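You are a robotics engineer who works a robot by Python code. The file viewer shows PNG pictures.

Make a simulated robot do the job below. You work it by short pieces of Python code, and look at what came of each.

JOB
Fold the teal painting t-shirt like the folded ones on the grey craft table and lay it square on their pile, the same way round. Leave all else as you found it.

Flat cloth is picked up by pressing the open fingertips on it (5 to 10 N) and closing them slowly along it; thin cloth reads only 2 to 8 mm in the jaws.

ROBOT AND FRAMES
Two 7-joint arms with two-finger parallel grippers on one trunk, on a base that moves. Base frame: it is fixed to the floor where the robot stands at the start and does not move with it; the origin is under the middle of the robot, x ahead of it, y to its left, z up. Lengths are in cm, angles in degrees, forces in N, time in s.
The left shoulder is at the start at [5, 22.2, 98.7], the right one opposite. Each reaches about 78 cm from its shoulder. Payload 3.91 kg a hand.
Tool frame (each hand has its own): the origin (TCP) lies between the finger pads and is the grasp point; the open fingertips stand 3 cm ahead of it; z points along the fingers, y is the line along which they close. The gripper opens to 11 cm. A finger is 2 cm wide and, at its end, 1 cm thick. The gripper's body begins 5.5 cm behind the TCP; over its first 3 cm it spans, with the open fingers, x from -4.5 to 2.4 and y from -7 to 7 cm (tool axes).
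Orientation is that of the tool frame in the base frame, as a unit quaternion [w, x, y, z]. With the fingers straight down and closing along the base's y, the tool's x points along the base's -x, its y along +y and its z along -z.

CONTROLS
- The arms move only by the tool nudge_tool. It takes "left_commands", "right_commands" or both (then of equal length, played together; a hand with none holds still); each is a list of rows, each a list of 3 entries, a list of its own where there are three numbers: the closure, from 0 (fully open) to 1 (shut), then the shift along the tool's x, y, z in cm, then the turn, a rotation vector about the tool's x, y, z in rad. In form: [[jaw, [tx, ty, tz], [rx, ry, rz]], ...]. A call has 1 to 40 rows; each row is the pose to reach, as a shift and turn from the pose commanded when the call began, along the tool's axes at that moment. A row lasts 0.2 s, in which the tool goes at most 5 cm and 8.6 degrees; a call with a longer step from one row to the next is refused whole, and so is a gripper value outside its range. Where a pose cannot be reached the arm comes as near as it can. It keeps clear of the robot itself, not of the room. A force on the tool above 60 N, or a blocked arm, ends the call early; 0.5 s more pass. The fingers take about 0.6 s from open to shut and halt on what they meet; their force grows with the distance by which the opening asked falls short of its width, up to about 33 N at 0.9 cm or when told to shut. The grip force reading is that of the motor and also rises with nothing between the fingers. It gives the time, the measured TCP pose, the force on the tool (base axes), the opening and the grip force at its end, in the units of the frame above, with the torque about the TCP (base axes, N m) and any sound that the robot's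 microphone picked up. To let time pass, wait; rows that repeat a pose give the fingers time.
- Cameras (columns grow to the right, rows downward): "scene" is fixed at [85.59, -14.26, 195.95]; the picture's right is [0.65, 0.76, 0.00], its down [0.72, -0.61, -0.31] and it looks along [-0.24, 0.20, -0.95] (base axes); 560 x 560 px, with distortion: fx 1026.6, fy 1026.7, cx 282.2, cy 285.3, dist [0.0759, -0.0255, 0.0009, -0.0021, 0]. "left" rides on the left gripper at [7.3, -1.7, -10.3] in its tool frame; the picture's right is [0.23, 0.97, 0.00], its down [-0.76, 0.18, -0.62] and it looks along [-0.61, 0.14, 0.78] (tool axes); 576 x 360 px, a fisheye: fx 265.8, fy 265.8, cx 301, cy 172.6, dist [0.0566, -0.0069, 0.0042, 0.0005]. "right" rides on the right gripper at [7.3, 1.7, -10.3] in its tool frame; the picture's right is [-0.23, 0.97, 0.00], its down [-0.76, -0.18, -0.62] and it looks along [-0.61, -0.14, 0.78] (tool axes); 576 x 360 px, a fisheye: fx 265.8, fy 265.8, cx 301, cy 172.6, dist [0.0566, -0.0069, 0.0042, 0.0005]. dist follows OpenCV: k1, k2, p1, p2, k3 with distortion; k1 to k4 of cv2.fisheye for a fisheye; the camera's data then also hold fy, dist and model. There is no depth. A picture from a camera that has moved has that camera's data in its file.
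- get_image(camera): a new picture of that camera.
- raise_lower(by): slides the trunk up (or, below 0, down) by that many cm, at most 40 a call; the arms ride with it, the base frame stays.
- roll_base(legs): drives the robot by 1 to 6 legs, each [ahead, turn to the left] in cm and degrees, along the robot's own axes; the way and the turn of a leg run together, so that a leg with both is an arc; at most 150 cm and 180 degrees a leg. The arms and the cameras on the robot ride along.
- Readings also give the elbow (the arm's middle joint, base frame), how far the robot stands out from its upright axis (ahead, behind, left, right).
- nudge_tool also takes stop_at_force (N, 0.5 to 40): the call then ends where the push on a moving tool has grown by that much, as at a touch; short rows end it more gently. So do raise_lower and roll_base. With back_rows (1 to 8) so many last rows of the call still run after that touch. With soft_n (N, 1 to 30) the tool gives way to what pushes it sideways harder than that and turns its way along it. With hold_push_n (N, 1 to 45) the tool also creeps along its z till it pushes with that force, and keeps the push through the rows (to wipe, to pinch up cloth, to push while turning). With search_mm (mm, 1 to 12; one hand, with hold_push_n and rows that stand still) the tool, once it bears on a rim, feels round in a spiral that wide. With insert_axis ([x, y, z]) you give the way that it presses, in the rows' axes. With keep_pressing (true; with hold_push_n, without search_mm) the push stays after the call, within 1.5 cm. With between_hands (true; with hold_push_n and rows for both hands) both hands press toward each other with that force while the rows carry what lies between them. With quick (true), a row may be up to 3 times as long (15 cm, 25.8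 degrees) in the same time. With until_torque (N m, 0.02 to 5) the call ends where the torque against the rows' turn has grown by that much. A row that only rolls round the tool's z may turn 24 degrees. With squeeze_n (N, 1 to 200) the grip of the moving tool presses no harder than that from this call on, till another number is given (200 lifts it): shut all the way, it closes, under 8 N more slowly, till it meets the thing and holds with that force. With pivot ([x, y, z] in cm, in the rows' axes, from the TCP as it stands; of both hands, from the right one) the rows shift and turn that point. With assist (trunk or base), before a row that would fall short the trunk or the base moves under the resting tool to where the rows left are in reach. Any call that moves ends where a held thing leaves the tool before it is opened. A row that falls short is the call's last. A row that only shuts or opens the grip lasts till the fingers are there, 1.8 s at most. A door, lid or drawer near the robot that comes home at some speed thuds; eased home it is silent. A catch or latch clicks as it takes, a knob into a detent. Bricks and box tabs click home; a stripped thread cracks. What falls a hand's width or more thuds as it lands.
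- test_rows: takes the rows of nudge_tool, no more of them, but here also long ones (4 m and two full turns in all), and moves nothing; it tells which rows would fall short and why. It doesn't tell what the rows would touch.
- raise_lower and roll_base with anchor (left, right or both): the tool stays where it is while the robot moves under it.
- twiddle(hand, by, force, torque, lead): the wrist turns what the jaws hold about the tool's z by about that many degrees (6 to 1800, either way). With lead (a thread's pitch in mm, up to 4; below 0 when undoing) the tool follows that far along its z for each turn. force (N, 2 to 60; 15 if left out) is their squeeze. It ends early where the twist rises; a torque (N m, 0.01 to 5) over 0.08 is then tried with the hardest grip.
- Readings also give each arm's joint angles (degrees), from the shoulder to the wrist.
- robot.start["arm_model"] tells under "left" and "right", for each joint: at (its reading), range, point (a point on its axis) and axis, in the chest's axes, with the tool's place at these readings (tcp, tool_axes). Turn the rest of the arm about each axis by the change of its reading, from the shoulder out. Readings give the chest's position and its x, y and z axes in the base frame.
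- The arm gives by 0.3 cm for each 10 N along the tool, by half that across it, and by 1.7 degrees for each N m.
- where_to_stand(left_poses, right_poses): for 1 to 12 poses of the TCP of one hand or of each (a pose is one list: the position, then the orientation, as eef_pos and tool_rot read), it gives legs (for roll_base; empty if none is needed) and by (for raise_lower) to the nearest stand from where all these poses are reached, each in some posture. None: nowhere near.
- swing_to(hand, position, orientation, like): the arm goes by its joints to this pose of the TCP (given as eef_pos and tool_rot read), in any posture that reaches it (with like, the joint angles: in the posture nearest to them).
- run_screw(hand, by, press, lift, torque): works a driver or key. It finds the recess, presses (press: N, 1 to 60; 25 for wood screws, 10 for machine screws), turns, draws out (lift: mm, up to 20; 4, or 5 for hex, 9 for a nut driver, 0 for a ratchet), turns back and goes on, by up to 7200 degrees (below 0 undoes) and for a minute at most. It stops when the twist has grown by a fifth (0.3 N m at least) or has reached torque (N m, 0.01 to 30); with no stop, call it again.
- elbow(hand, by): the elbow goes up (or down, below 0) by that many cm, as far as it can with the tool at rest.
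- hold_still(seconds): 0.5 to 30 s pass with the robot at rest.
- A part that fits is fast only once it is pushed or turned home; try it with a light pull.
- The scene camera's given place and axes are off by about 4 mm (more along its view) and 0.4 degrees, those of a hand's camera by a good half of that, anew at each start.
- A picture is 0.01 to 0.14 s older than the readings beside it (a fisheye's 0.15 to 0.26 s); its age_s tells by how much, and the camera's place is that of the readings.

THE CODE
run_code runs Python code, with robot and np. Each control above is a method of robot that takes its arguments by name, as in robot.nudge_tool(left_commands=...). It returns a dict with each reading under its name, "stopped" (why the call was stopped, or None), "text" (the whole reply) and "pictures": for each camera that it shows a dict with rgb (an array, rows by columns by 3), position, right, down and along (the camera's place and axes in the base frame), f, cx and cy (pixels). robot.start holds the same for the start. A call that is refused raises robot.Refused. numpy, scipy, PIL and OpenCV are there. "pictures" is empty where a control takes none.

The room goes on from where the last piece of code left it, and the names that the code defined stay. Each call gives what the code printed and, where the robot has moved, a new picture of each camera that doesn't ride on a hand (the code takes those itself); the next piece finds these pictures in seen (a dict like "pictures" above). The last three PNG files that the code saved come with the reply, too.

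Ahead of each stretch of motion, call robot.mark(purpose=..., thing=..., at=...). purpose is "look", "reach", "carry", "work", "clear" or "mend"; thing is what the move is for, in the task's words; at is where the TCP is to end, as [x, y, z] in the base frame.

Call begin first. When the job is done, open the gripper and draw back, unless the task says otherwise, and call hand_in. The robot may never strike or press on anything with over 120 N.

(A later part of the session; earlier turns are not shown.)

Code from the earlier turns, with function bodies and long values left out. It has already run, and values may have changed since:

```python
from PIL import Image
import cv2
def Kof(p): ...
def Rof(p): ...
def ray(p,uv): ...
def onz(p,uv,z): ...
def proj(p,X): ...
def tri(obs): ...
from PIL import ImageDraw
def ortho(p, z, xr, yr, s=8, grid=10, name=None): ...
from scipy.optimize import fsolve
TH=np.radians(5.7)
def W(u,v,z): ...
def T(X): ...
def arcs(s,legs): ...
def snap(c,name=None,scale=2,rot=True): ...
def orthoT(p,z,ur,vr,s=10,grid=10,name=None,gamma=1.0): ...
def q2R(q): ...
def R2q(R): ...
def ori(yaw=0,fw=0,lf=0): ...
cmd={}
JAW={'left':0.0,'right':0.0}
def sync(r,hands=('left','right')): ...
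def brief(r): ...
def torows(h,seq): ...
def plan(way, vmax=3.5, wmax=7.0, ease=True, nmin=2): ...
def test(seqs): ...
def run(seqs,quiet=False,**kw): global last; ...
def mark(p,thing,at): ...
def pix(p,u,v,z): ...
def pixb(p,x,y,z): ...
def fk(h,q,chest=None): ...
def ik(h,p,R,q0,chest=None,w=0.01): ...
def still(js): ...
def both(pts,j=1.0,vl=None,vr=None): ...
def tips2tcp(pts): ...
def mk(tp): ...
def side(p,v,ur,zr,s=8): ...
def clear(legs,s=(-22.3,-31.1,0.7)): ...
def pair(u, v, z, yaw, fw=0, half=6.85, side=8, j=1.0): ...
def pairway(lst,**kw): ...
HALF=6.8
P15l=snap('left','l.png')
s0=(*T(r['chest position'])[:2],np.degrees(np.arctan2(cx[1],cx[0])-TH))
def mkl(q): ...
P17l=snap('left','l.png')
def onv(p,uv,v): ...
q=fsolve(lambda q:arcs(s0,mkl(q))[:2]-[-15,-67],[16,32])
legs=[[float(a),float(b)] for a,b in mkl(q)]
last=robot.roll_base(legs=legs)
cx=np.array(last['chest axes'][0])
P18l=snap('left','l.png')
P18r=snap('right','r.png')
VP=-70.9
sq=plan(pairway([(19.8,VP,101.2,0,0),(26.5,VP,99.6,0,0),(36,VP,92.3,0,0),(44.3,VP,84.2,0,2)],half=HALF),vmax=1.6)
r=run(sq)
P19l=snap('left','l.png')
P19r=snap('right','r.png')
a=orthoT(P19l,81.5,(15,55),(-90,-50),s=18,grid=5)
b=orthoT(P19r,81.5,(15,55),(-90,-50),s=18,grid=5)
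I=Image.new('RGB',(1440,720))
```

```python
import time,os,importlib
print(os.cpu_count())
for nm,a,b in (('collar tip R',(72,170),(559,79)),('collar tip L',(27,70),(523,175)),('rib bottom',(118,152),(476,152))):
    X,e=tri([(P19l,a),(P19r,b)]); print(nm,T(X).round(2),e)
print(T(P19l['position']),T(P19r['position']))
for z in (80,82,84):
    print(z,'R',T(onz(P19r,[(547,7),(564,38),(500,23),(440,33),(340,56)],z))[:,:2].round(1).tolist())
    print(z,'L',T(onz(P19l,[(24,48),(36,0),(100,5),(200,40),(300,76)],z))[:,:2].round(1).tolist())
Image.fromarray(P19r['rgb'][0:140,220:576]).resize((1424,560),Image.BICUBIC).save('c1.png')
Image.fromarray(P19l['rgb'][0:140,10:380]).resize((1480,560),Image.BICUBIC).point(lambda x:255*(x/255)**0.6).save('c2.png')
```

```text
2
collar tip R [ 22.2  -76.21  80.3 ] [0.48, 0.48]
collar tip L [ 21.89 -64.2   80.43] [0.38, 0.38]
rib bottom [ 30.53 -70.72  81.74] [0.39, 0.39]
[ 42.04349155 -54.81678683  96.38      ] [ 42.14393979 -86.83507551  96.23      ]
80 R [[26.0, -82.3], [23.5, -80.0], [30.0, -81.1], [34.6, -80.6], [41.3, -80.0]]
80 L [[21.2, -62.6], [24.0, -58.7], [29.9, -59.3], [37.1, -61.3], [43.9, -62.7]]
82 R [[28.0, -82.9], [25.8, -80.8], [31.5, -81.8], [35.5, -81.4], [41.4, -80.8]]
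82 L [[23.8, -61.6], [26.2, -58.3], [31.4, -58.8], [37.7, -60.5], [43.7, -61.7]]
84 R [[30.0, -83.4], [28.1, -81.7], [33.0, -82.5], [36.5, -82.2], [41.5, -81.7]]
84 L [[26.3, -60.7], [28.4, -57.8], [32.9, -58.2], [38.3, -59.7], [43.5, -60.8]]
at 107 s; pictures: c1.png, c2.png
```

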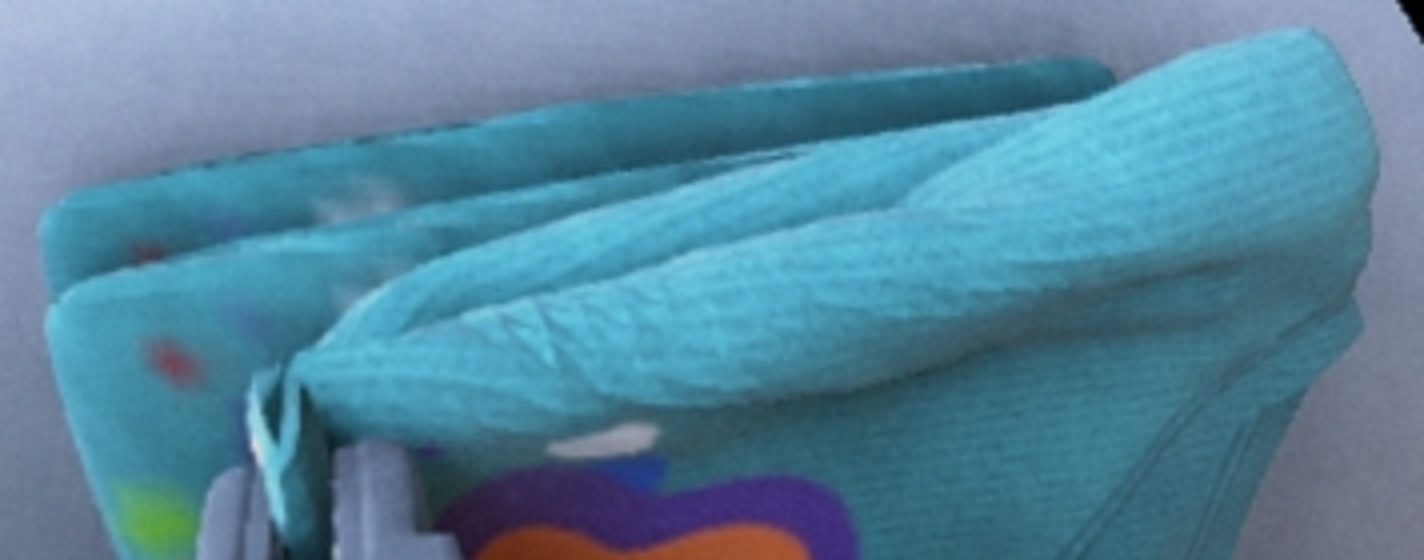

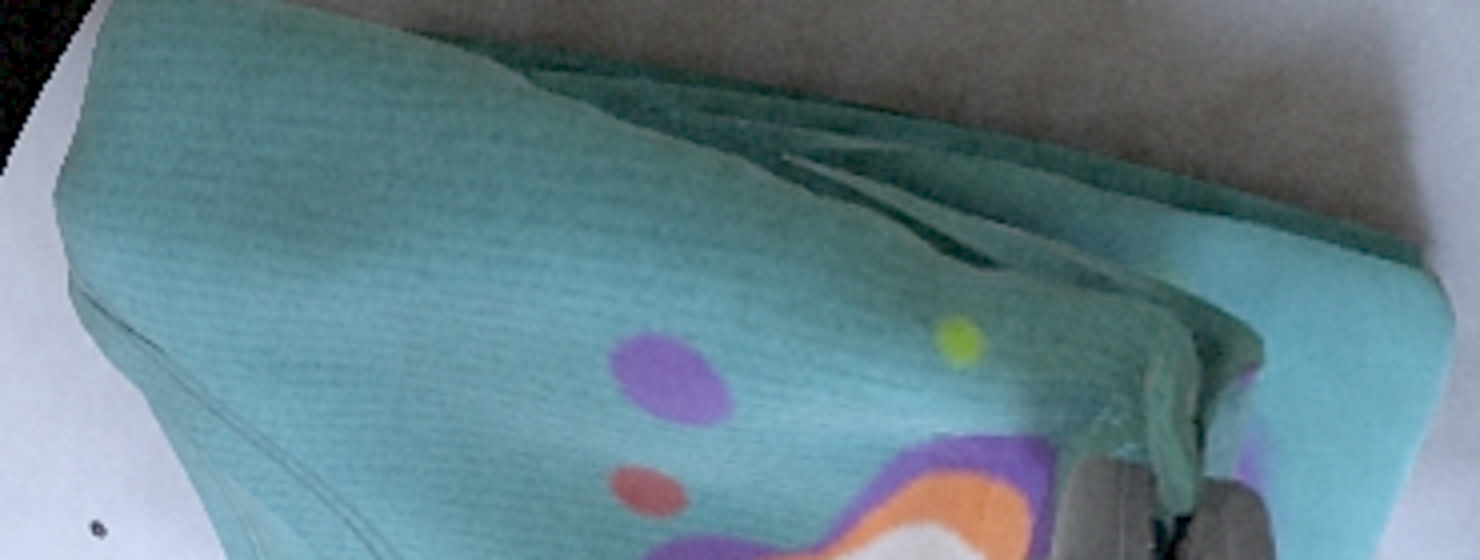

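```python
import scipy.sparse as sp, scipy.sparse.linalg as spl
from scipy.spatial import Delaunay
def mesh(poly,h=1.2):
    poly=np.array(poly,float); pts=[]
    for a,b in zip(poly,np.roll(poly,-1,0)):
        n=max(1,int(round(np.linalg.norm(b-a)/h))); pts+=[a+(b-a)*i/n for i in range(n)]
    c=poly.astype(np.float32).reshape(-1,1,2)
    for j,m in enumerate(np.arange(0,30,h*0.866)):
        for s in np.arange((j%2)*h/2,27,h):
            if cv2.pointPolygonTest(c,(float(m),float(s)),True)>0.55*h: pts.append([m,s])
    P=np.array(pts); t=Delaunay(P).simplices
    cr=lambda a,b:a[:,0]*b[:,1]-a[:,1]*b[:,0]
    ar=np.abs(cr(P[t[:,1]]-P[t[:,0]],P[t[:,2]]-P[t[:,0]]))/2
    keep=[cv2.pointPolygonTest(c,tuple(map(float,P[x].mean(0))),True)>0.02 and a>0.05 for x,a in zip(t,ar)]
    return P,t[keep],ar[keep]
CH=[(0,0),(18.1,0),(18.1,4.4),(22,3.1),(28,12.9),(15.3,20.6),(7,23.9),(5.7,25.1),(3,23.8),(0,23.5)]; HM=[(0,0),(18.1,0),(18.1,23.9),(0,23.9)]
def hang(poly,xp,ell=2.0,flappin=True,ks=1500,mf=9.5,it=2500,h=1.2,depth=2.0):
    P,t,ar=mesh(poly,h); n=len(P); mass=np.zeros(n); np.add.at(mass,t.ravel(),np.repeat(ar/3,3))
    E={}
    for k,x in enumerate(t):
        for i in range(3): E.setdefault(tuple(sorted((x[i],x[(i+1)%3]))),[]).append((x[(i+2)%3],ar[k]))
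    e=np.array(list(E)); L0=np.linalg.norm(P[e[:,0]]-P[e[:,1]],axis=1)
    D=sp.csr_matrix((np.r_[np.ones(len(e)),-np.ones(len(e))],(np.r_[np.arange(len(e)),np.arange(len(e))],np.r_[e[:,0],e[:,1]])),shape=(len(e),n))
    r_,c_,v_=[],[],[]; cot=lambda a,b:a@b/abs(a[0]*b[1]-a[1]*b[0]); k=0
    for (i,j),o in E.items():
        if len(o)==2:
            a,b=o[0][0],o[1][0]; c01=cot(P[j]-P[i],P[a]-P[i]);c02=cot(P[j]-P[i],P[b]-P[i]);c03=cot(P[i]-P[j],P[a]-P[j]);c04=cot(P[i]-P[j],P[b]-P[j])
            w=np.sqrt(ell**3/(o[0][1]+o[1][1])); r_+=[k]*4; c_+=[i,j,a,b]; v_+=[w*(c03+c04),w*(c01+c02),-w*(c01+c03),-w*(c02+c04)]; k+=1
    Bm=sp.csr_matrix((v_,(r_,c_)),shape=(k,n)); Q=Bm.T@Bm
    m,s=P.T; r0=0.25; a=np.clip((m-mf)/r0+np.pi/2,0,np.pi); m1=mf-r0*np.pi/2
    X=np.c_[np.where(m<m1,m,m1+r0*np.sin(a)-np.maximum(0,m-m1-np.pi*r0)),0.05+r0*(1+np.cos(a)),s]; X0=X.copy()
    pin=(np.abs(X[:,0]-xp)<=1.1)&(s<=depth)&((m<mf)|flappin)
    Wt=np.zeros((n,3)); Wt[pin]=1e4; Wt[s<1e-6,1]=1e3; Wt[m<1e-6,0]=1e4
    X0[s<1e-6,1]=0.1
    reg=mass*1.5; kw=mass*12
    sol=[spl.splu((ks*D.T@D+Q+sp.diags(reg+Wt[:,d]+(kw if d==1 else 0))).tocsc()) for d in range(3)]
    Vv=np.zeros_like(X)
    for i in range(it):
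        Y=X+0.93*Vv; d=D@Y; d*=(L0/np.linalg.norm(d,axis=1))[:,None]
        rhs=ks*(D.T@d)+reg[:,None]*Y+Wt*X0; rhs[:,2]+=mass; rhs[:,1]+=kw*np.maximum(Y[:,1],0)
        Xn=np.stack([sol[d_].solve(rhs[:,d_]) for d_ in range(3)],1); Vv=Xn-X; X=Xn
    return P,t,X
def rep(P,t,X,pt):
    i=np.argmin(np.linalg.norm(P-pt,axis=1))
    return 'silhouette %.1f thick %.1f flatfold %.1f'%(X[:,0].max(),X[:,1].max(),(P[i,0]+X[i,0])/2-0.4)
t0=time.time()
for ell in (1.2,2.0,3.0):
    for fp in (True,False):
        print(ell,fp,'chest',rep(*hang(CH,6.85,ell,fp),(19,18.3)),'| hem',rep(*hang(HM,6.85,ell,fp),(18.1,23.9)))
print(time.time()-t0)
```

```text
1.2 True chest silhouette 9.9 thick 6.0 flatfold 12.3 | hem silhouette 9.4 thick 2.7 flatfold 9.8
1.2 False chest silhouette 11.7 thick 7.4 flatfold 13.6 | hem silhouette 12.9 thick 6.1 flatfold 14.5
2.0 True chest silhouette 10.5 thick 3.9 flatfold 10.9 | hem silhouette 9.5 thick 4.4 flatfold 9.7
2.0 False chest silhouette 14.4 thick 7.9 flatfold 16.5 | hem silhouette 15.4 thick 6.3 flatfold 16.1
3.0 True chest silhouette 9.8 thick 6.1 flatfold 10.7 | hem silhouette 9.5 thick 6.8 flatfold 9.6
3.0 False chest silhouette 15.6 thick 7.8 flatfold 17.2 | hem silhouette 18.2 thick 4.0 flatfold 17.1
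4.4155168533325195
at 107 s; pictures: none, as the robot has not moved
```

```python
import matplotlib; matplotlib.use('Agg')
```

```text
Traceback (most recent call last):
  File "code45", line 2, in <module>
    import matplotlib; matplotlib.use('Agg')
    ^^^^^^^^^^^^^^^^^
ModuleNotFoundError: No module named 'matplotlib'
at 107 s; pictures: none, as the robot has not moved
```

```python
def draw(P,t,X,I,ox,oy,s=10):
    d=ImageDraw.Draw(I)
    for x in t:
        col=(200,60,60) if P[x,0].mean()>9.5 else (0,120,120)
        d.polygon([(ox+X[i,0]*s,oy+X[i,2]*s) for i in x],outline=col)
        d.polygon([(ox+X[i,0]*s,oy+370-X[i,1]*s) for i in x],outline=col)
    d.line([(ox+9.35*s,oy),(ox+9.35*s,oy+380)],fill=(0,0,255))
I=Image.new('RGB',(1500,1200),'white')
for a,ell in enumerate((1.2,1.6,2.2)):
    for b,xp in enumerate((6.85,5.5,4.5,3.5,2.5)):
        c=hang(CH,xp,ell,True,it=4000); hm=hang(HM,xp,ell,True)
        draw(*c,I,110+300*b,20+400*a)
        print(ell,xp,'chest',rep(*c,(19,18.3)),'| hem',rep(*hm,(18.1,23.9)))
I.save('sim.png')
```

```text
1.2 6.85 chest silhouette 9.9 thick 6.0 flatfold 12.3 | hem silhouette 9.4 thick 2.7 flatfold 9.8
1.2 5.5 chest silhouette 9.5 thick 5.5 flatfold 11.0 | hem silhouette 9.5 thick 2.8 flatfold 9.1
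1.2 4.5 chest silhouette 9.5 thick 5.5 flatfold 10.9 | hem silhouette 9.5 thick 2.9 flatfold 8.8
1.2 3.5 chest silhouette 9.5 thick 5.7 flatfold 11.0 | hem silhouette 9.5 thick 3.3 flatfold 8.5
1.2 2.5 chest silhouette 9.5 thick 5.4 flatfold 10.2 | hem silhouette 9.5 thick 3.5 flatfold 8.1
1.6 6.85 chest silhouette 10.2 thick 5.3 flatfold 11.6 | hem silhouette 9.5 thick 3.5 flatfold 9.7
1.6 5.5 chest silhouette 9.5 thick 5.1 flatfold 10.5 | hem silhouette 9.5 thick 3.6 flatfold 9.1
1.6 4.5 chest silhouette 9.5 thick 5.1 flatfold 10.1 | hem silhouette 9.5 thick 3.7 flatfold 8.9
1.6 3.5 chest silhouette 9.5 thick 5.4 flatfold 10.1 | hem silhouette 9.5 thick 3.7 flatfold 8.6
1.6 2.5 chest silhouette 9.5 thick 5.2 flatfold 9.8 | hem silhouette 9.5 thick 4.0 flatfold 8.3
2.2 6.85 chest silhouette 10.4 thick 4.4 flatfold 10.8 | hem silhouette 9.5 thick 4.8 flatfold 9.7
2.2 5.5 chest silhouette 9.5 thick 4.4 flatfold 9.7 | hem silhouette 9.5 thick 4.8 flatfold 9.1
2.2 4.5 chest silhouette 9.5 thick 4.4 flatfold 9.5 | hem silhouette 9.5 thick 4.8 flatfold 8.9
2.2 3.5 chest silhouette 9.5 thick 4.4 flatfold 9.3 | hem silhouette 9.5 thick 4.8 flatfold 8.6
2.2 2.5 chest silhouette 9.5 thick 4.4 flatfold 9.1 | hem silhouette 9.5 thick 4.8 flatfold 8.4
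at 107 s; pictures: sim.png
```

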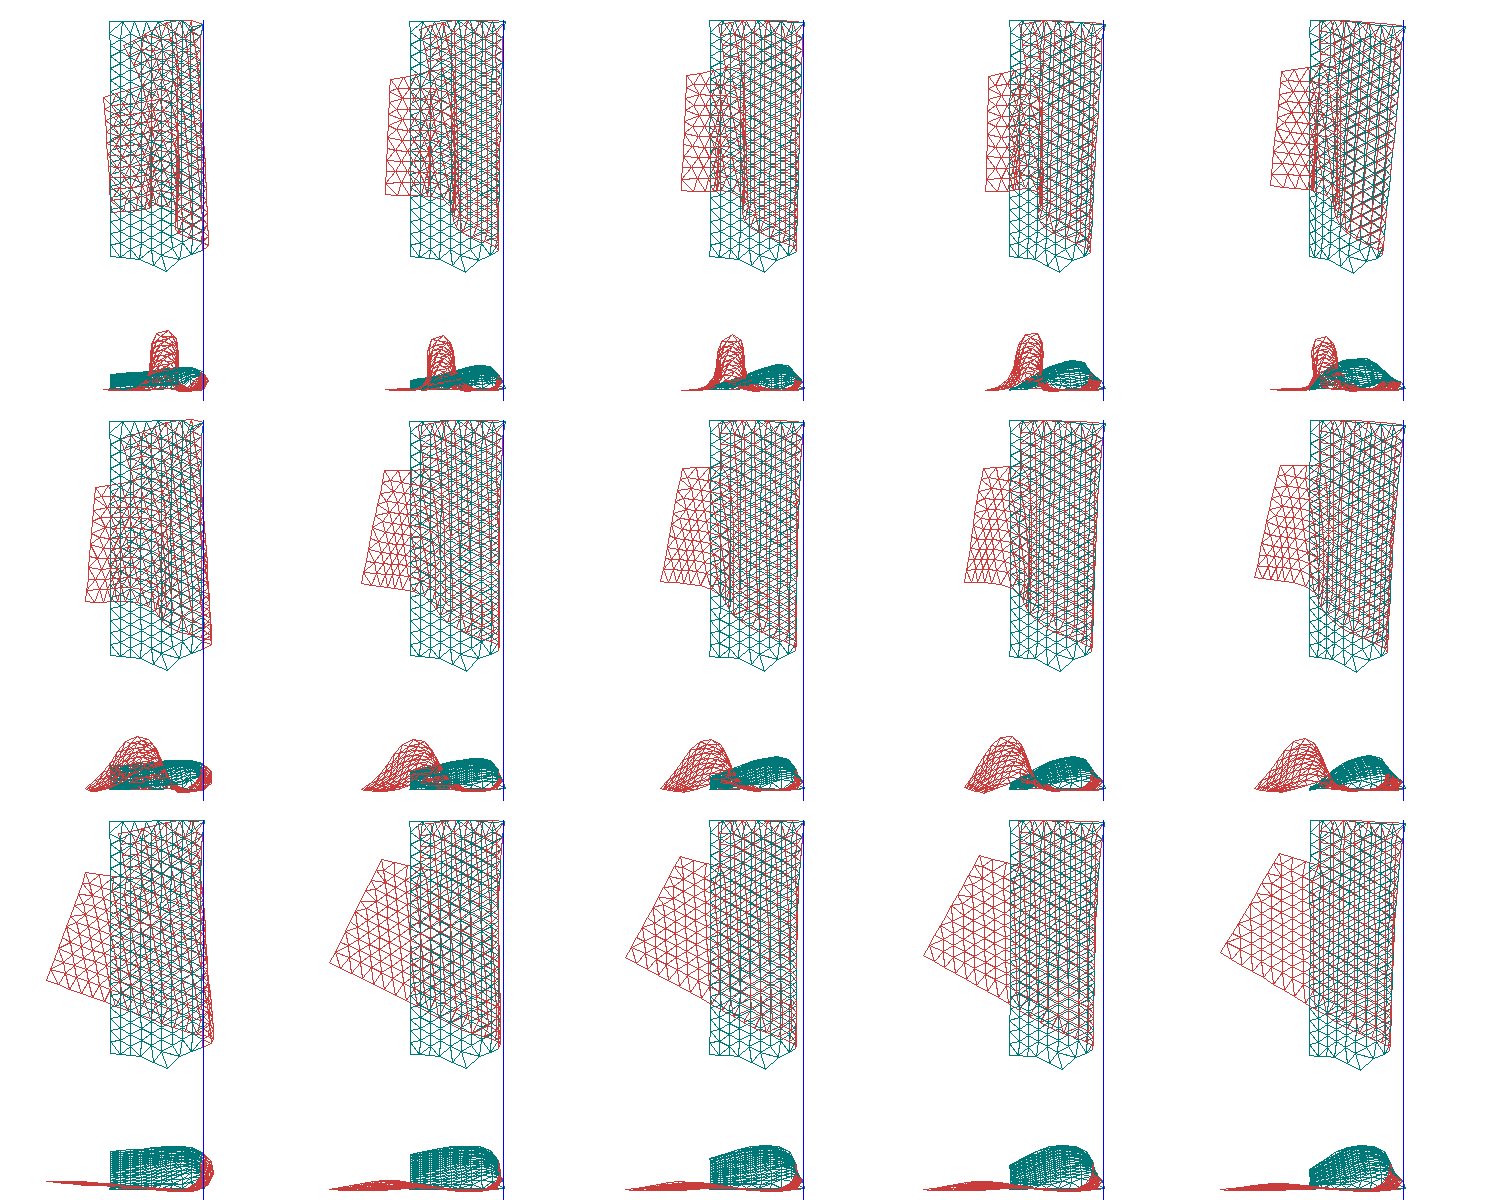

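```python
from scipy.spatial import cKDTree
def setup(poly,ell,h=1.2):
    P,t,ar=mesh(poly,h); n=len(P); mass=np.zeros(n); np.add.at(mass,t.ravel(),np.repeat(ar/3,3)); E={}
    for k,x in enumerate(t):
        for i in range(3): E.setdefault(tuple(sorted((x[i],x[(i+1)%3]))),[]).append((x[(i+2)%3],ar[k]))
    e=np.array(list(E)); L0=np.linalg.norm(P[e[:,0]]-P[e[:,1]],axis=1)
    D=sp.csr_matrix((np.r_[np.ones(len(e)),-np.ones(len(e))],(np.r_[np.arange(len(e)),np.arange(len(e))],np.r_[e[:,0],e[:,1]])),shape=(len(e),n))
    r_,c_,v_=[],[],[]; cot=lambda a,b:a@b/abs(a[0]*b[1]-a[1]*b[0]); k=0
    for (i,j),o in E.items():
        if len(o)==2:
            a,b=o[0][0],o[1][0]; c01=cot(P[j]-P[i],P[a]-P[i]);c02=cot(P[j]-P[i],P[b]-P[i]);c03=cot(P[i]-P[j],P[a]-P[j]);c04=cot(P[i]-P[j],P[b]-P[j])
            w=np.sqrt(ell**3/(o[0][1]+o[1][1])); r_+=[k]*4; c_+=[i,j,a,b]; v_+=[w*(c03+c04),w*(c01+c02),-w*(c01+c03),-w*(c02+c04)]; k+=1
    Bm=sp.csr_matrix((v_,(r_,c_)),shape=(k,n)); return P,t,mass,D,L0,Bm.T@Bm
def folded(P,mf,msh):
    a=np.arctan2(msh-mf,22); nn=np.array([np.cos(a),-np.sin(a)]); tt=np.array([np.sin(a),np.cos(a)])
    d=(P-[mf,0])@nn; l=(P-[mf,0])@tt; r0=0.25; an=np.clip(d/r0+np.pi/2,0,np.pi); m1=-r0*np.pi/2
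    dd=np.where(d<m1,d,m1+r0*np.sin(an)-np.maximum(0,d-m1-np.pi*r0)); Q2=np.array([mf,0])+dd[:,None]*nn+l[:,None]*tt
    return np.c_[Q2[:,0],0.05+r0*(1+np.cos(an)),Q2[:,1]]
def relax(S,X,pin,X0,g,it=3000,ks=1500,top=True):
    P,t,mass,D,L0,Q=S; m,s=P.T; n=len(P); X=X.copy(); X0=X0.copy()
    Wt=np.zeros((n,3)); Wt[pin]=1e4; Wt[m<1e-6,0]=1e4; X0[m<1e-6,0]=0
    Wt[(s<1e-6)&~pin,1]=1e3; X0[(s<1e-6)&~pin,1]=0.1
    reg=mass*1.5; kw=mass*12
    sol=[spl.splu((ks*D.T@D+Q+sp.diags(reg+Wt[:,d]+(kw if d==1 else 0))).tocsc()) for d in range(3)]
    Vv=np.zeros_like(X); fl=np.where((m>14.5)&(s>2))[0]; ch=np.where(m<9)[0]
    for i in range(it):
        Y=X+0.93*Vv; d=D@Y; d*=(L0/np.linalg.norm(d,axis=1))[:,None]
        if i%10==0:
            dist,ix=cKDTree(X[ch][:,[0,2]]).query(np.c_[np.abs(X[fl,0]),X[fl,2]]); ok=dist<1.0; fa=fl[ok]; ca=ch[ix[ok]]
        pen=np.maximum(0,Y[fa,1]-Y[ca,1]+0.3); F=np.zeros(n); np.add.at(F,fa,-3*pen); np.add.at(F,ca,3*pen)
        rhs=ks*(D.T@d)+reg[:,None]*Y+Wt*X0+mass[:,None]*g; rhs[:,1]+=kw*np.maximum(Y[:,1],0)+F
        Xn=np.stack([sol[d_].solve(rhs[:,d_]) for d_ in range(3)],1); Vv=Xn-X; X=Xn
    return X
def trial(S,msh,xp,depth,rot=0):
    P=S[0]; X=folded(P,9.5,msh); pin=(np.abs(X[:,0]-xp)<=1.1)&(X[:,2]<=depth); X0=X.copy()
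    a=np.radians(rot); dx=X[:,0]-xp; dz=X[:,2]-depth; X0[:,0]=xp+dx*np.cos(a)-dz*np.sin(a); X0[:,2]=depth+dx*np.sin(a)+dz*np.cos(a)
    X=relax(S,X,pin,X0,np.array([0,0,1.])); 
    Xf=relax(S,X,pin,X0,np.array([0,-1,0.25]),it=500)
    lo=P[:,1]>14; i=np.argmax(np.where(lo,Xf[:,0],-9))
    return X,'hang sil %.1f thick %.1f | laid sil %.1f (m %.1f) thick %.1f'%(X[lo,0].max(),X[:,1].max(),Xf[i,0],P[i,0],Xf[:,1].max())
I=Image.new('RGB',(1800,1200),'white')
for a,ell in enumerate((1.2,1.6,2.2)):
    S=setup(CH,ell)
    for b,(msh,xp,dp,rot) in enumerate(((9.5,6.85,2,0),(12.3,6.85,2,0),(12.3,4.5,3.5,0),(12.3,3.5,3.5,0),(12.3,3.5,3.5,10),(12.3,2.5,3.5,0))):
        X,txt=trial(S,msh,xp,dp,rot); draw(S[0],S[1],X,I,110+300*b,20+400*a); print(ell,msh,xp,dp,rot,txt)
I.save('sim.png')
```

```text
1.2 9.5 6.85 2 0 hang sil 9.8 thick 3.9 | laid sil 10.5 (m 10.6) thick 1.0
1.2 12.3 6.85 2 0 hang sil 12.1 thick 2.9 | laid sil 12.1 (m 12.9) thick 0.9
1.2 12.3 4.5 3.5 0 hang sil 10.7 thick 3.4 | laid sil 11.9 (m 12.5) thick 0.9
1.2 12.3 3.5 3.5 0 hang sil 10.2 thick 3.3 | laid sil 11.9 (m 12.5) thick 0.9
1.2 12.3 3.5 3.5 10 hang sil 8.8 thick 4.0 | laid sil 9.6 (m 11.4) thick 1.9
1.2 12.3 2.5 3.5 0 hang sil 9.4 thick 3.5 | laid sil 11.9 (m 12.5) thick 0.9
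1.6 9.5 6.85 2 0 hang sil 10.6 thick 3.1 | laid sil 10.4 (m 10.6) thick 0.9
1.6 12.3 6.85 2 0 hang sil 11.8 thick 3.4 | laid sil 12.0 (m 12.9) thick 1.0
1.6 12.3 4.5 3.5 0 hang sil 10.6 thick 3.9 | laid sil 11.8 (m 12.5) thick 1.0
1.6 12.3 3.5 3.5 0 hang sil 10.2 thick 4.3 | laid sil 11.9 (m 12.5) thick 1.0
1.6 12.3 3.5 3.5 10 hang sil 8.7 thick 5.0 | laid sil 10.9 (m 11.7) thick 1.2
1.6 12.3 2.5 3.5 0 hang sil 9.6 thick 4.8 | laid sil 11.8 (m 12.5) thick 1.0
2.2 9.5 6.85 2 0 hang sil 10.3 thick 4.3 | laid sil 10.2 (m 10.6) thick 1.2
2.2 12.3 6.85 2 0 hang sil 11.6 thick 4.5 | laid sil 11.8 (m 12.9) thick 1.4
2.2 12.3 4.5 3.5 0 hang sil 10.4 thick 4.7 | laid sil 11.6 (m 12.5) thick 1.4
2.2 12.3 3.5 3.5 0 hang sil 9.9 thick 5.0 | laid sil 11.6 (m 12.5) thick 1.4
2.2 12.3 3.5 3.5 10 hang sil 8.5 thick 5.8 | laid sil 11.2 (m 11.7) thick 1.7
2.2 12.3 2.5 3.5 0 hang sil 9.4 thick 5.2 | laid sil 11.6 (m 12.5) thick 1.4
at 107 s; pictures: sim.png
```

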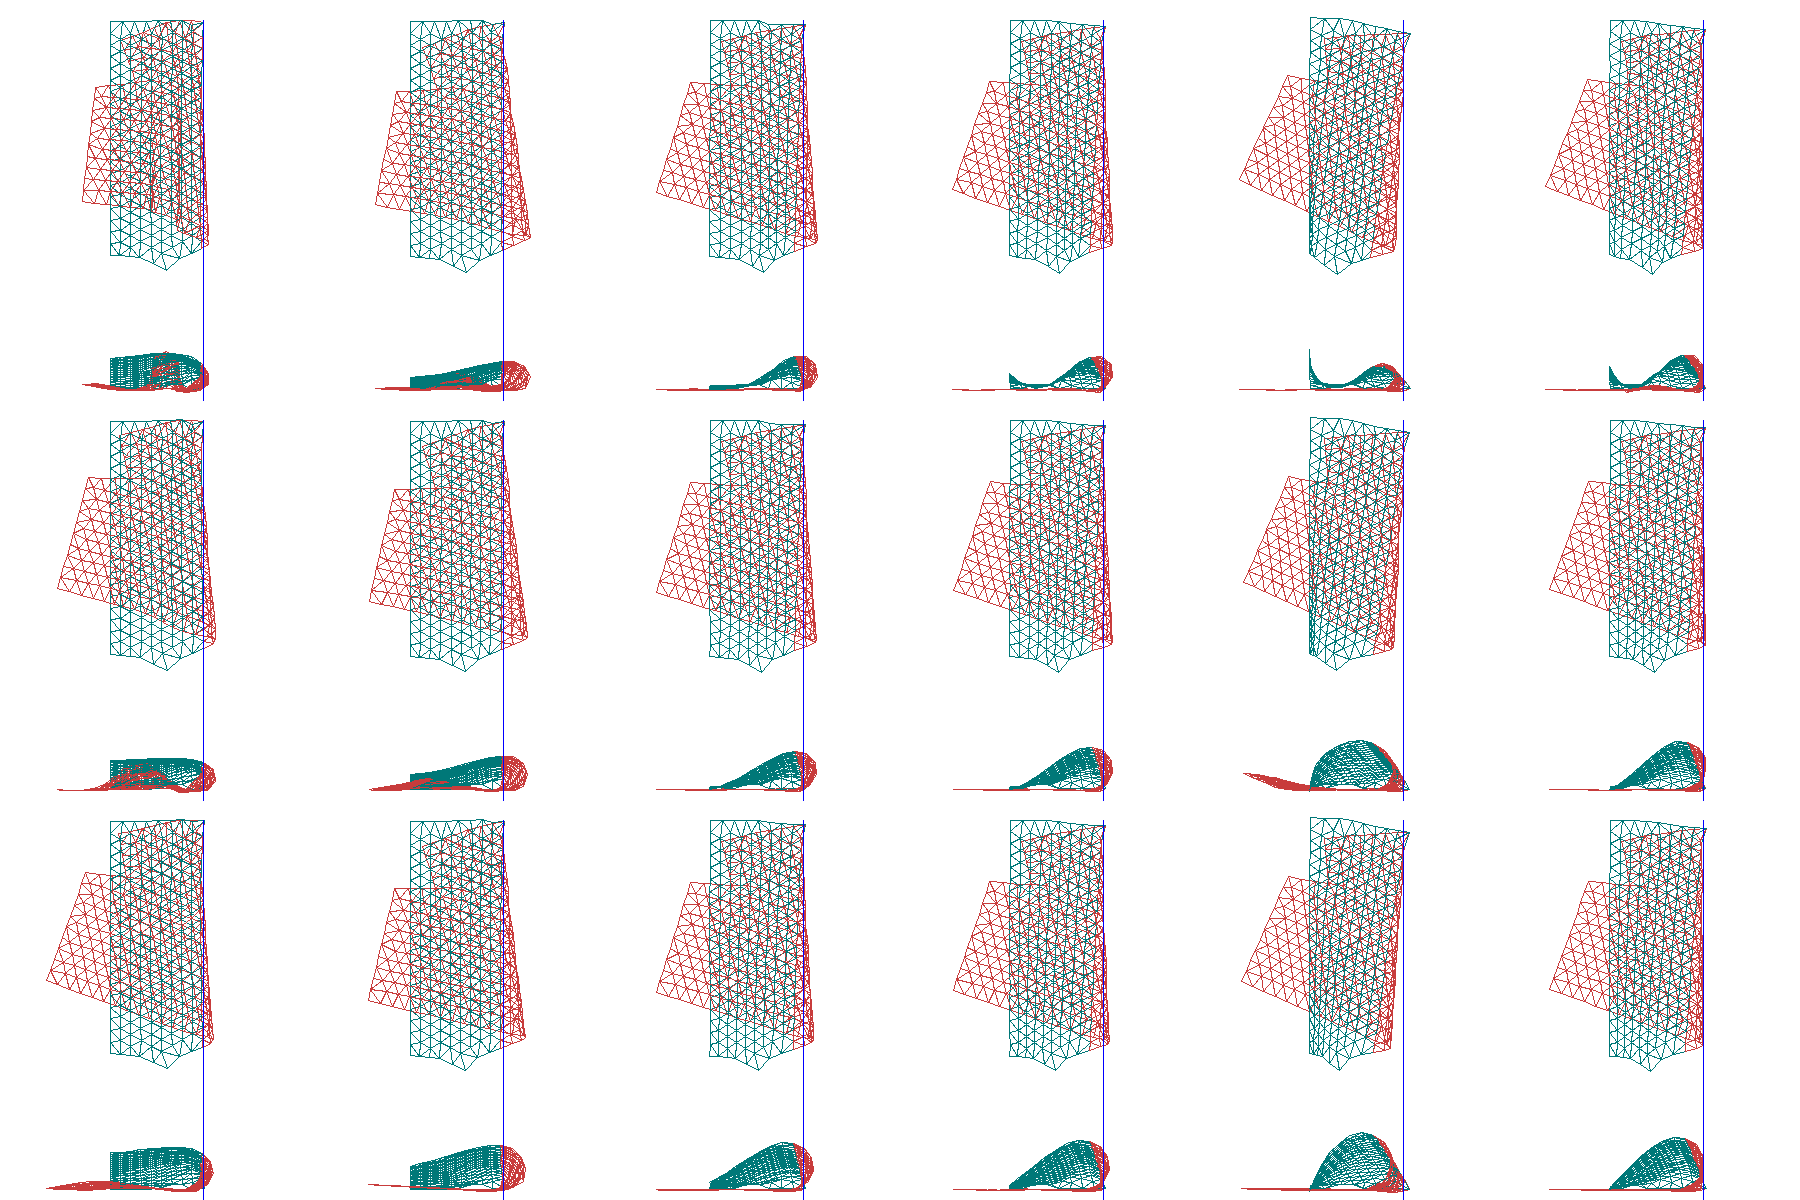

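```python
sq1=plan(pairway([(46.2,VP,83.0,0,5)],half=HALF),vmax=1.0)
save=dict(cmd)
for h in sq1: cmd[h]=sq1[h][-1][:2]; JAW[h]=0.66
w=pairway([(48.6,VP,83.8,0,12),(49.3,VP,87,0,14)],half=HALF,j=0.66)
up=pair(38,VP,99,0,8,half=9,side=8,j=0.5)
for h in w: w[h].append(up[h])
sq2=plan(w,vmax=2.5)
sq={h:sq1[h]+[(*sq1[h][-1][:2],0.66)]+sq2[h] for h in sq1}
cmd.update(save)
r=robot.test_rows(**{h+'_commands':torows(h,s) for h,s in sq.items()}); print(len(sq['left']),r['text'])
assert 'every row is in reach' in r['text']
mark('clear','teal painting t-shirt',sq['left'][-1][0])
r=run(sq)
P20l=snap('left','l.png'); P20r=snap('right','r.png')
a=orthoT(P20l,82,(15,55),(-90,-50),s=18,grid=5); b=orthoT(P20r,82,(15,55),(-90,-50),s=18,grid=5)
I=Image.new('RGB',(1440,720)); I.paste(a,(0,0)); I.paste(b,(720,0)); I.save('o.png')
```

```text
17 every row is in reach
t 110.7 stopped None
left uvz [ 37.61 -61.4  101.97] F [1.4, 2.1, 0.4] w 5.46 g 0.0 q [109.2, 27.4, -101.3, 81.4, 104.9, -79.3, -34.0] elb [ 17. -36. 120.]
right uvz [ 37.52 -80.34 101.95] F [3.4, 1.4, 0.2] w 5.37 g 0.1 q [93.4, 23.9, -77.0, 76.2, 88.5, -93.2, -41.8] elb [  15. -103.  113.]
  > left joints allow a turn about the tool's z of: [140.0, -220.0]
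  > right joints allow a turn about the tool's z of: [210.0, -130.0]
at 111 s; pictures: scene, l.png, r.png, o.png
```

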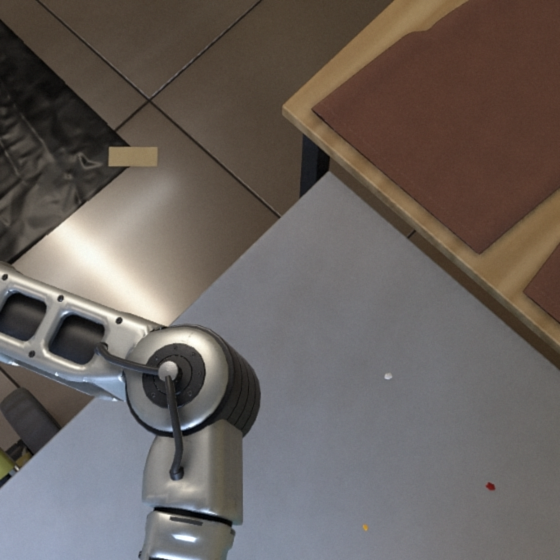

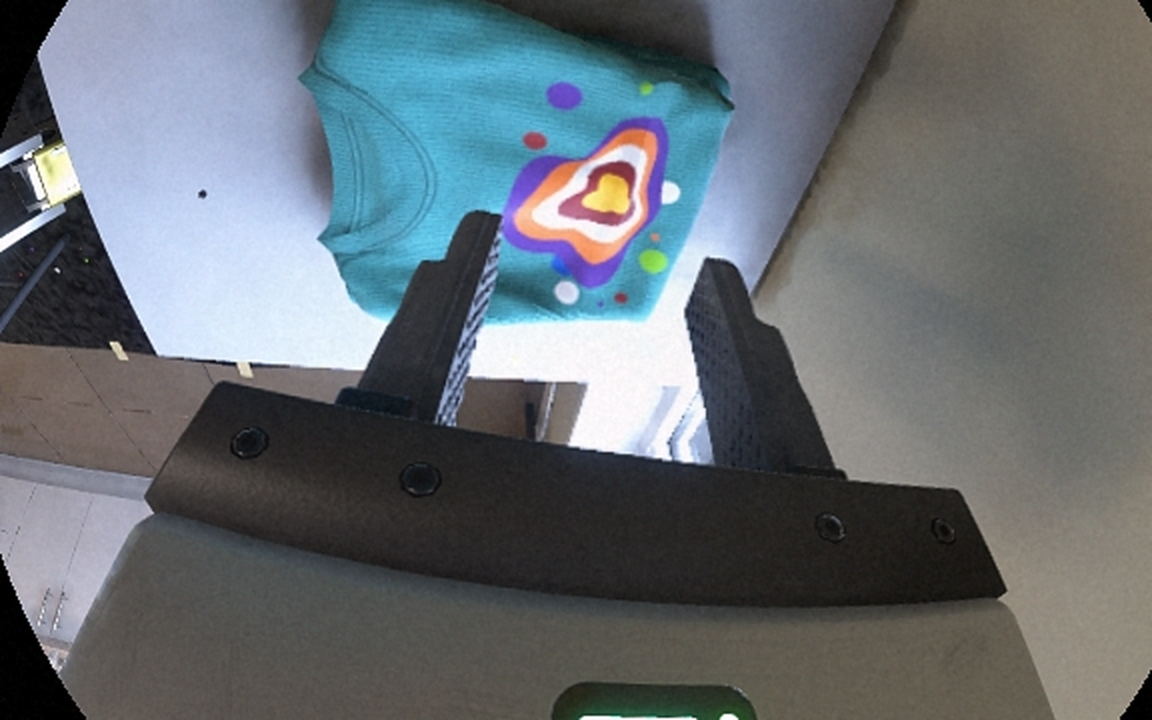

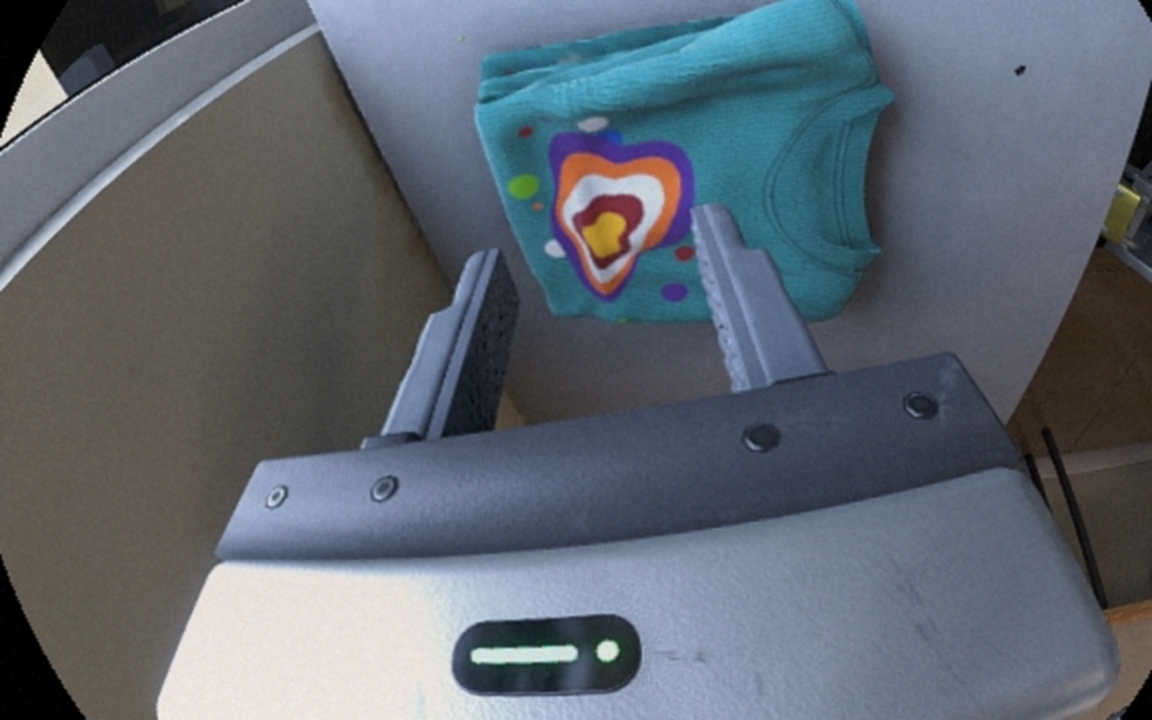

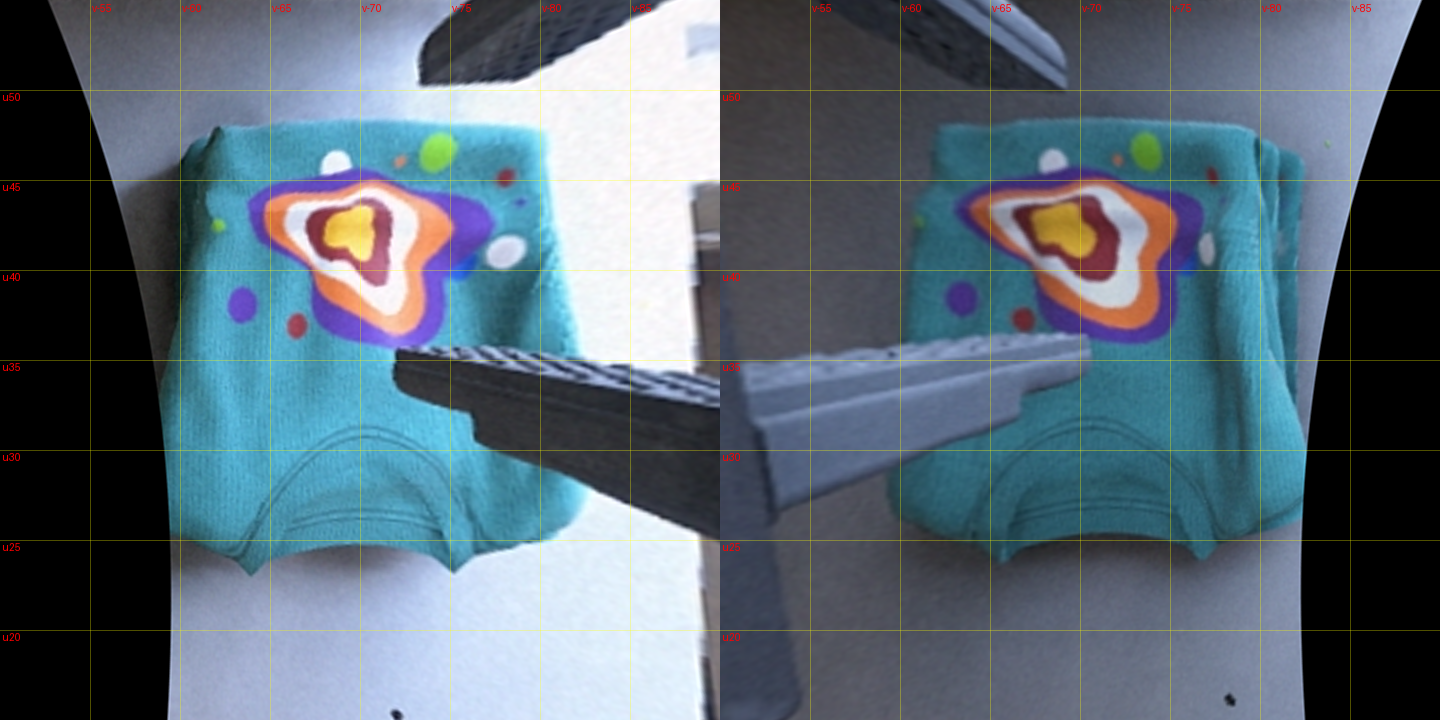

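```python
def relax2(S,X,pin,X0,g,it=3000,ks=1500,floor=True,shake=0):
    P,t,mass,D,L0,Q=S; m,s=P.T; n=len(P); X=X.copy(); X0=X0.copy()
    Wt=np.zeros((n,3)); Wt[pin]=1e4; Wt[m<1e-6,0]=1e4; X0[m<1e-6,0]=0
    Wt[(s<1e-6)&~pin,1]=1e3; X0[(s<1e-6)&~pin,1]=0.1
    reg=mass*1.5; kw=mass*12
    sol=[spl.splu((ks*D.T@D+Q+sp.diags(reg+Wt[:,d]+(kw if d==1 else 0))).tocsc()) for d in range(3)]
    Vv=np.zeros_like(X); fl=np.where((m>14.5)&(s>2))[0]; ch=np.where(m<9)[0]; bot=np.where((m<9)&(s<1e-6))[0]; fb=np.where((m>10.5)&(s<8))[0]
    for i in range(it):
        Y=X+0.93*Vv; d=D@Y; d*=(L0/np.linalg.norm(d,axis=1))[:,None]
        if i%10==0:
            dist,ix=cKDTree(X[ch][:,[0,2]]).query(np.c_[np.abs(X[fl,0]),X[fl,2]]); ok=dist<1.0; fa=fl[ok]; ca=ch[ix[ok]]
            cb=bot[np.argmin(np.abs(np.abs(X[fb,0])[:,None]-X[bot,0][None]),1)]
        pen=np.maximum(0,Y[fa,1]-Y[ca,1]+0.3); F=np.zeros(n); np.add.at(F,fa,-3*pen); np.add.at(F,ca,3*pen)
        pz=np.maximum(0,Y[cb,2]-Y[fb,2]); Fz=np.zeros(n); np.add.at(Fz,fb,60*pz); np.add.at(Fz,cb,-60*pz)
        rhs=ks*(D.T@d)+reg[:,None]*Y+Wt*X0+mass[:,None]*g; rhs[:,1]+=kw*np.maximum(Y[:,1],0)+F; rhs[:,2]+=Fz
        Xn=np.stack([sol[d_].solve(rhs[:,d_]) for d_ in range(3)],1); Vv=Xn-X; X=Xn
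    return X
def trial2(S,msh,xp,smin,flap=False):
    P=S[0]; X=folded(P,9.2,msh); pin=(np.abs(X[:,0]-xp)<=1.1)&(X[:,2]>=smin)&((P[:,0]<9.3)|flap); X0=X.copy()
    X=relax2(S,X,pin,X0,np.array([0,0,-1.]),it=4000)
    Xf=relax2(S,X,pin,X0,np.array([0,-1,-0.25]),it=600)
    lo=P[:,1]>12; i=np.argmax(np.where(lo,Xf[:,0],-9))
    return X,Xf,'hang sil %.1f thick %.1f | laid sil %.1f (m %.1f) thick %.1f'%(X[lo,0].max(),X[:,1].max(),Xf[i,0],P[i,0],Xf[:,1].max())
I=Image.new('RGB',(1800,1200),'white')
for a,ell in enumerate((1.2,1.6,2.2)):
    S=setup(CH,ell)
    for b,(msh,xp,sm,fl) in enumerate(((12.5,5.7,21,False),(12.5,3.5,20,False),(9.3,7.3,19,True))):
        X,Xf,txt=trial2(S,msh,xp,sm,fl); draw(S[0],S[1],X,I,110+600*b,20+400*a); draw(S[0],S[1],Xf,I,410+600*b,20+400*a); print(ell,msh,xp,sm,txt)
I.save('sim.png')
```

```text
1.2 12.5 5.7 21 hang sil 8.9 thick 2.9 | laid sil 9.0 (m 9.4) thick 2.3
1.2 12.5 3.5 20 hang sil 8.2 thick 2.7 | laid sil 7.9 (m 8.3) thick 2.3
1.2 9.3 7.3 19 hang sil 9.2 thick 2.7 | laid sil 9.4 (m 9.4) thick 0.7
1.6 12.5 5.7 21 hang sil 8.8 thick 2.4 | laid sil 8.1 (m 8.3) thick 1.7
1.6 12.5 3.5 20 hang sil 7.6 thick 2.3 | laid sil 7.1 (m 8.3) thick 1.8
1.6 9.3 7.3 19 hang sil 9.2 thick 2.3 | laid sil 9.4 (m 9.4) thick 0.7
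2.2 12.5 5.7 21 hang sil 7.9 thick 2.0 | laid sil 8.5 (m 9.4) thick 1.2
2.2 12.5 3.5 20 hang sil 6.8 thick 2.7 | laid sil 8.1 (m 9.4) thick 1.3
2.2 9.3 7.3 19 hang sil 9.2 thick 1.8 | laid sil 9.4 (m 9.4) thick 0.7
at 111 s; pictures: sim.png
```

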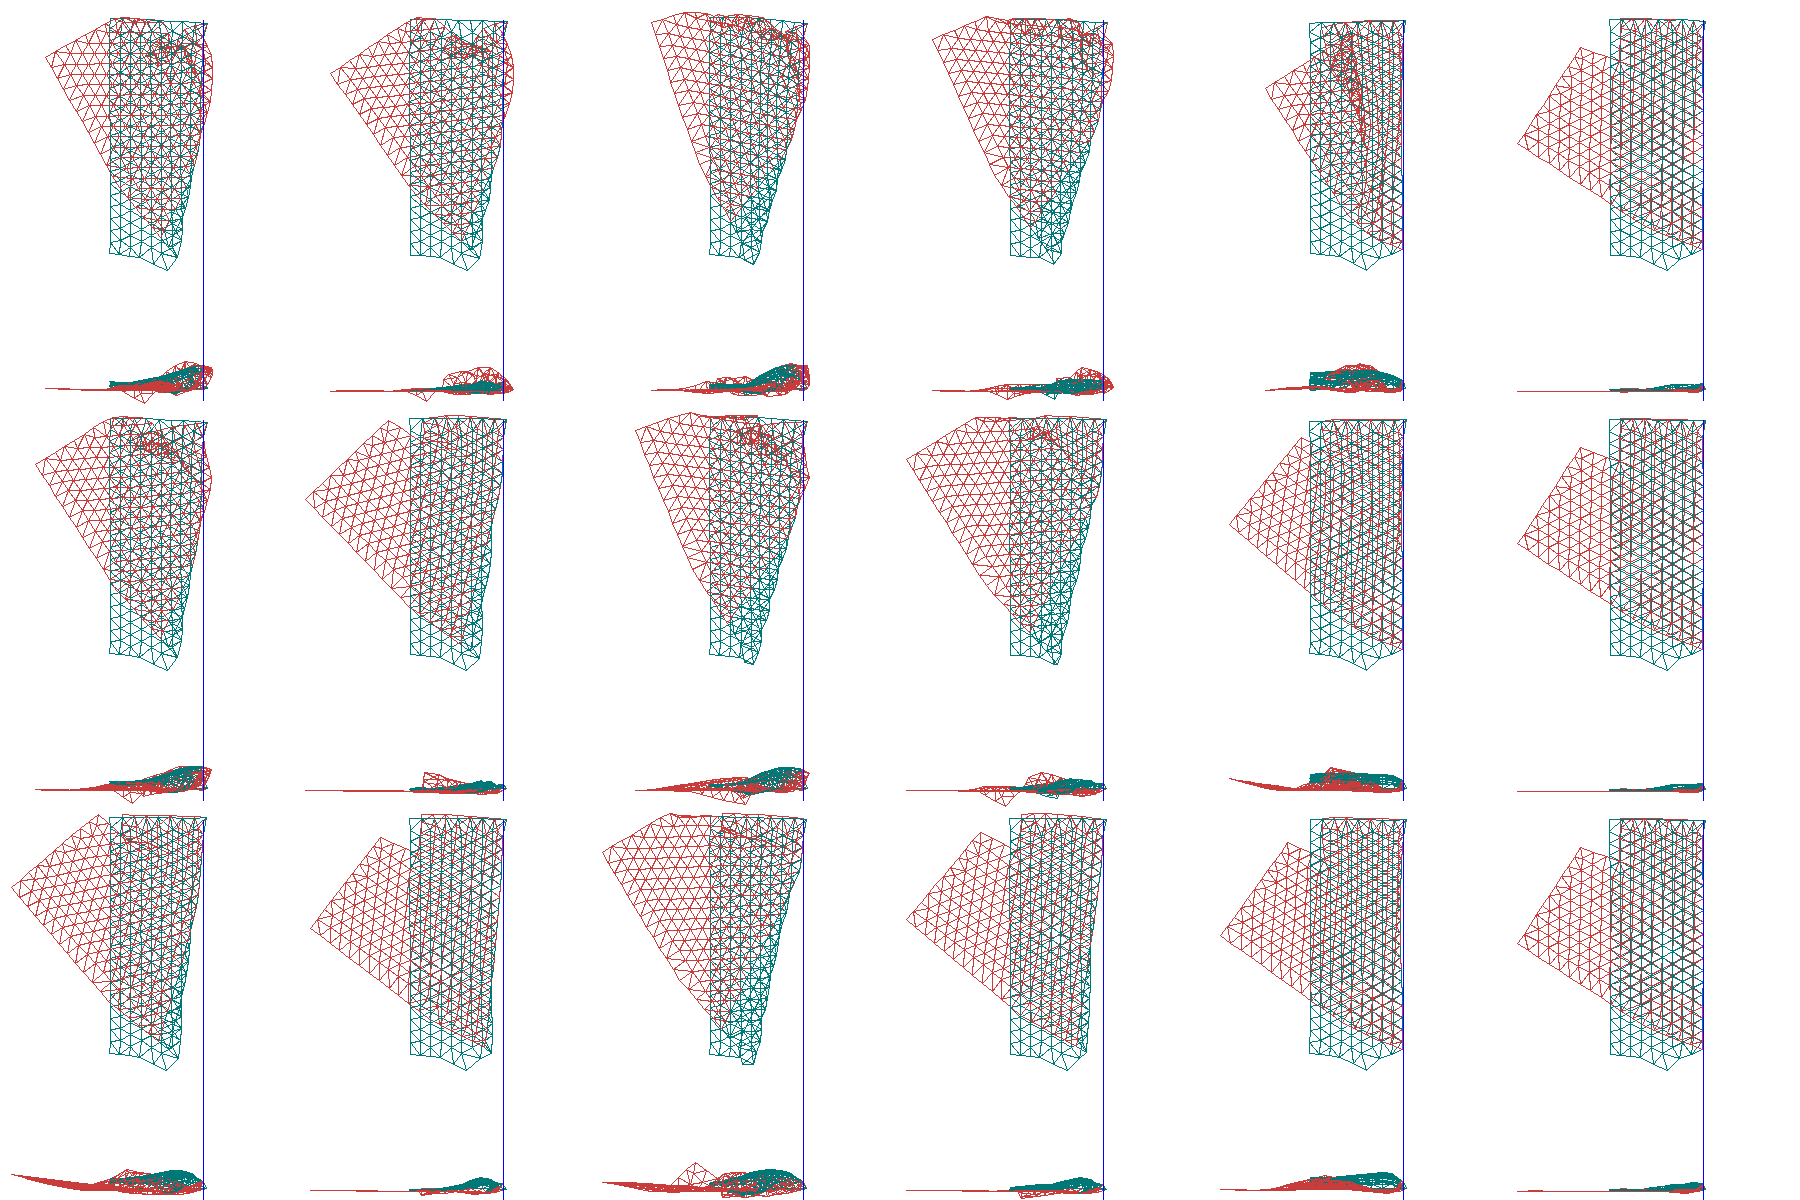

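```python
for nm,a,b in (('tip L',(149,39),(440,126)),('tip R',(159,119),(447,49)),('purple',(282,48),(337.5,146)),('white',(283.5,146),(296,62)),('green',(326.5,130.5),(261.5,93)),('rib',(218,90),(382,90))):
    X,e=tri([(P20l,a),(P20r,b)]); print(nm,T(X).round(2),e)
VC=-70.5
sq=plan(pairway([(26,VC,90,0,30),(20.5,VC,82.5,0,48)],half=6.5,j=0.5),vmax=3)
r=robot.test_rows(**{h+'_commands':torows(h,s) for h,s in sq.items()}); print(len(sq['left']),r['text'])
assert 'every row is in reach' in r['text']
mark('mend','teal painting t-shirt',sq['left'][-1][0])
r=run(sq)
P21l=snap('left','l.png'); P21r=snap('right','r.png')
```

```text
tip L [ 22.93 -64.4   80.75] [0.31, 0.31]
tip R [ 23.14 -76.06  80.78] [0.27, 0.27]
purple [ 38.21 -63.46  82.1 ] [0.11, 0.11]
white [ 40.95 -77.35  82.85] [0.04, 0.04]
green [ 46.38 -73.93  82.52] [0.02, 0.02]
rib [ 31.34 -70.89  80.41] [0.16, 0.16]
11 every row is in reach
t 113.3 stopped None
left uvz [ 18.31 -63.57  84.45] F [1.1, 2.9, 1.4] w 5.46 g 0.1 q [90.8, 17.3, -129.7, 138.3, 18.6, -93.5, 46.6] elb [ 20. -41. 110.]
right uvz [ 18.32 -77.42  84.44] F [-2.7, 1.6, -1.4] w 5.37 g 0.0 q [66.9, 36.6, -108.1, 139.1, 5.0, -88.6, 13.2] elb [   9. -108.  101.]
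  > left joints allow a turn about the tool's z of: [250.0, -210.0]
  > right joints allow a turn about the tool's z of: [230.0, -230.0]
at 113 s; pictures: scene, l.png, r.png
```

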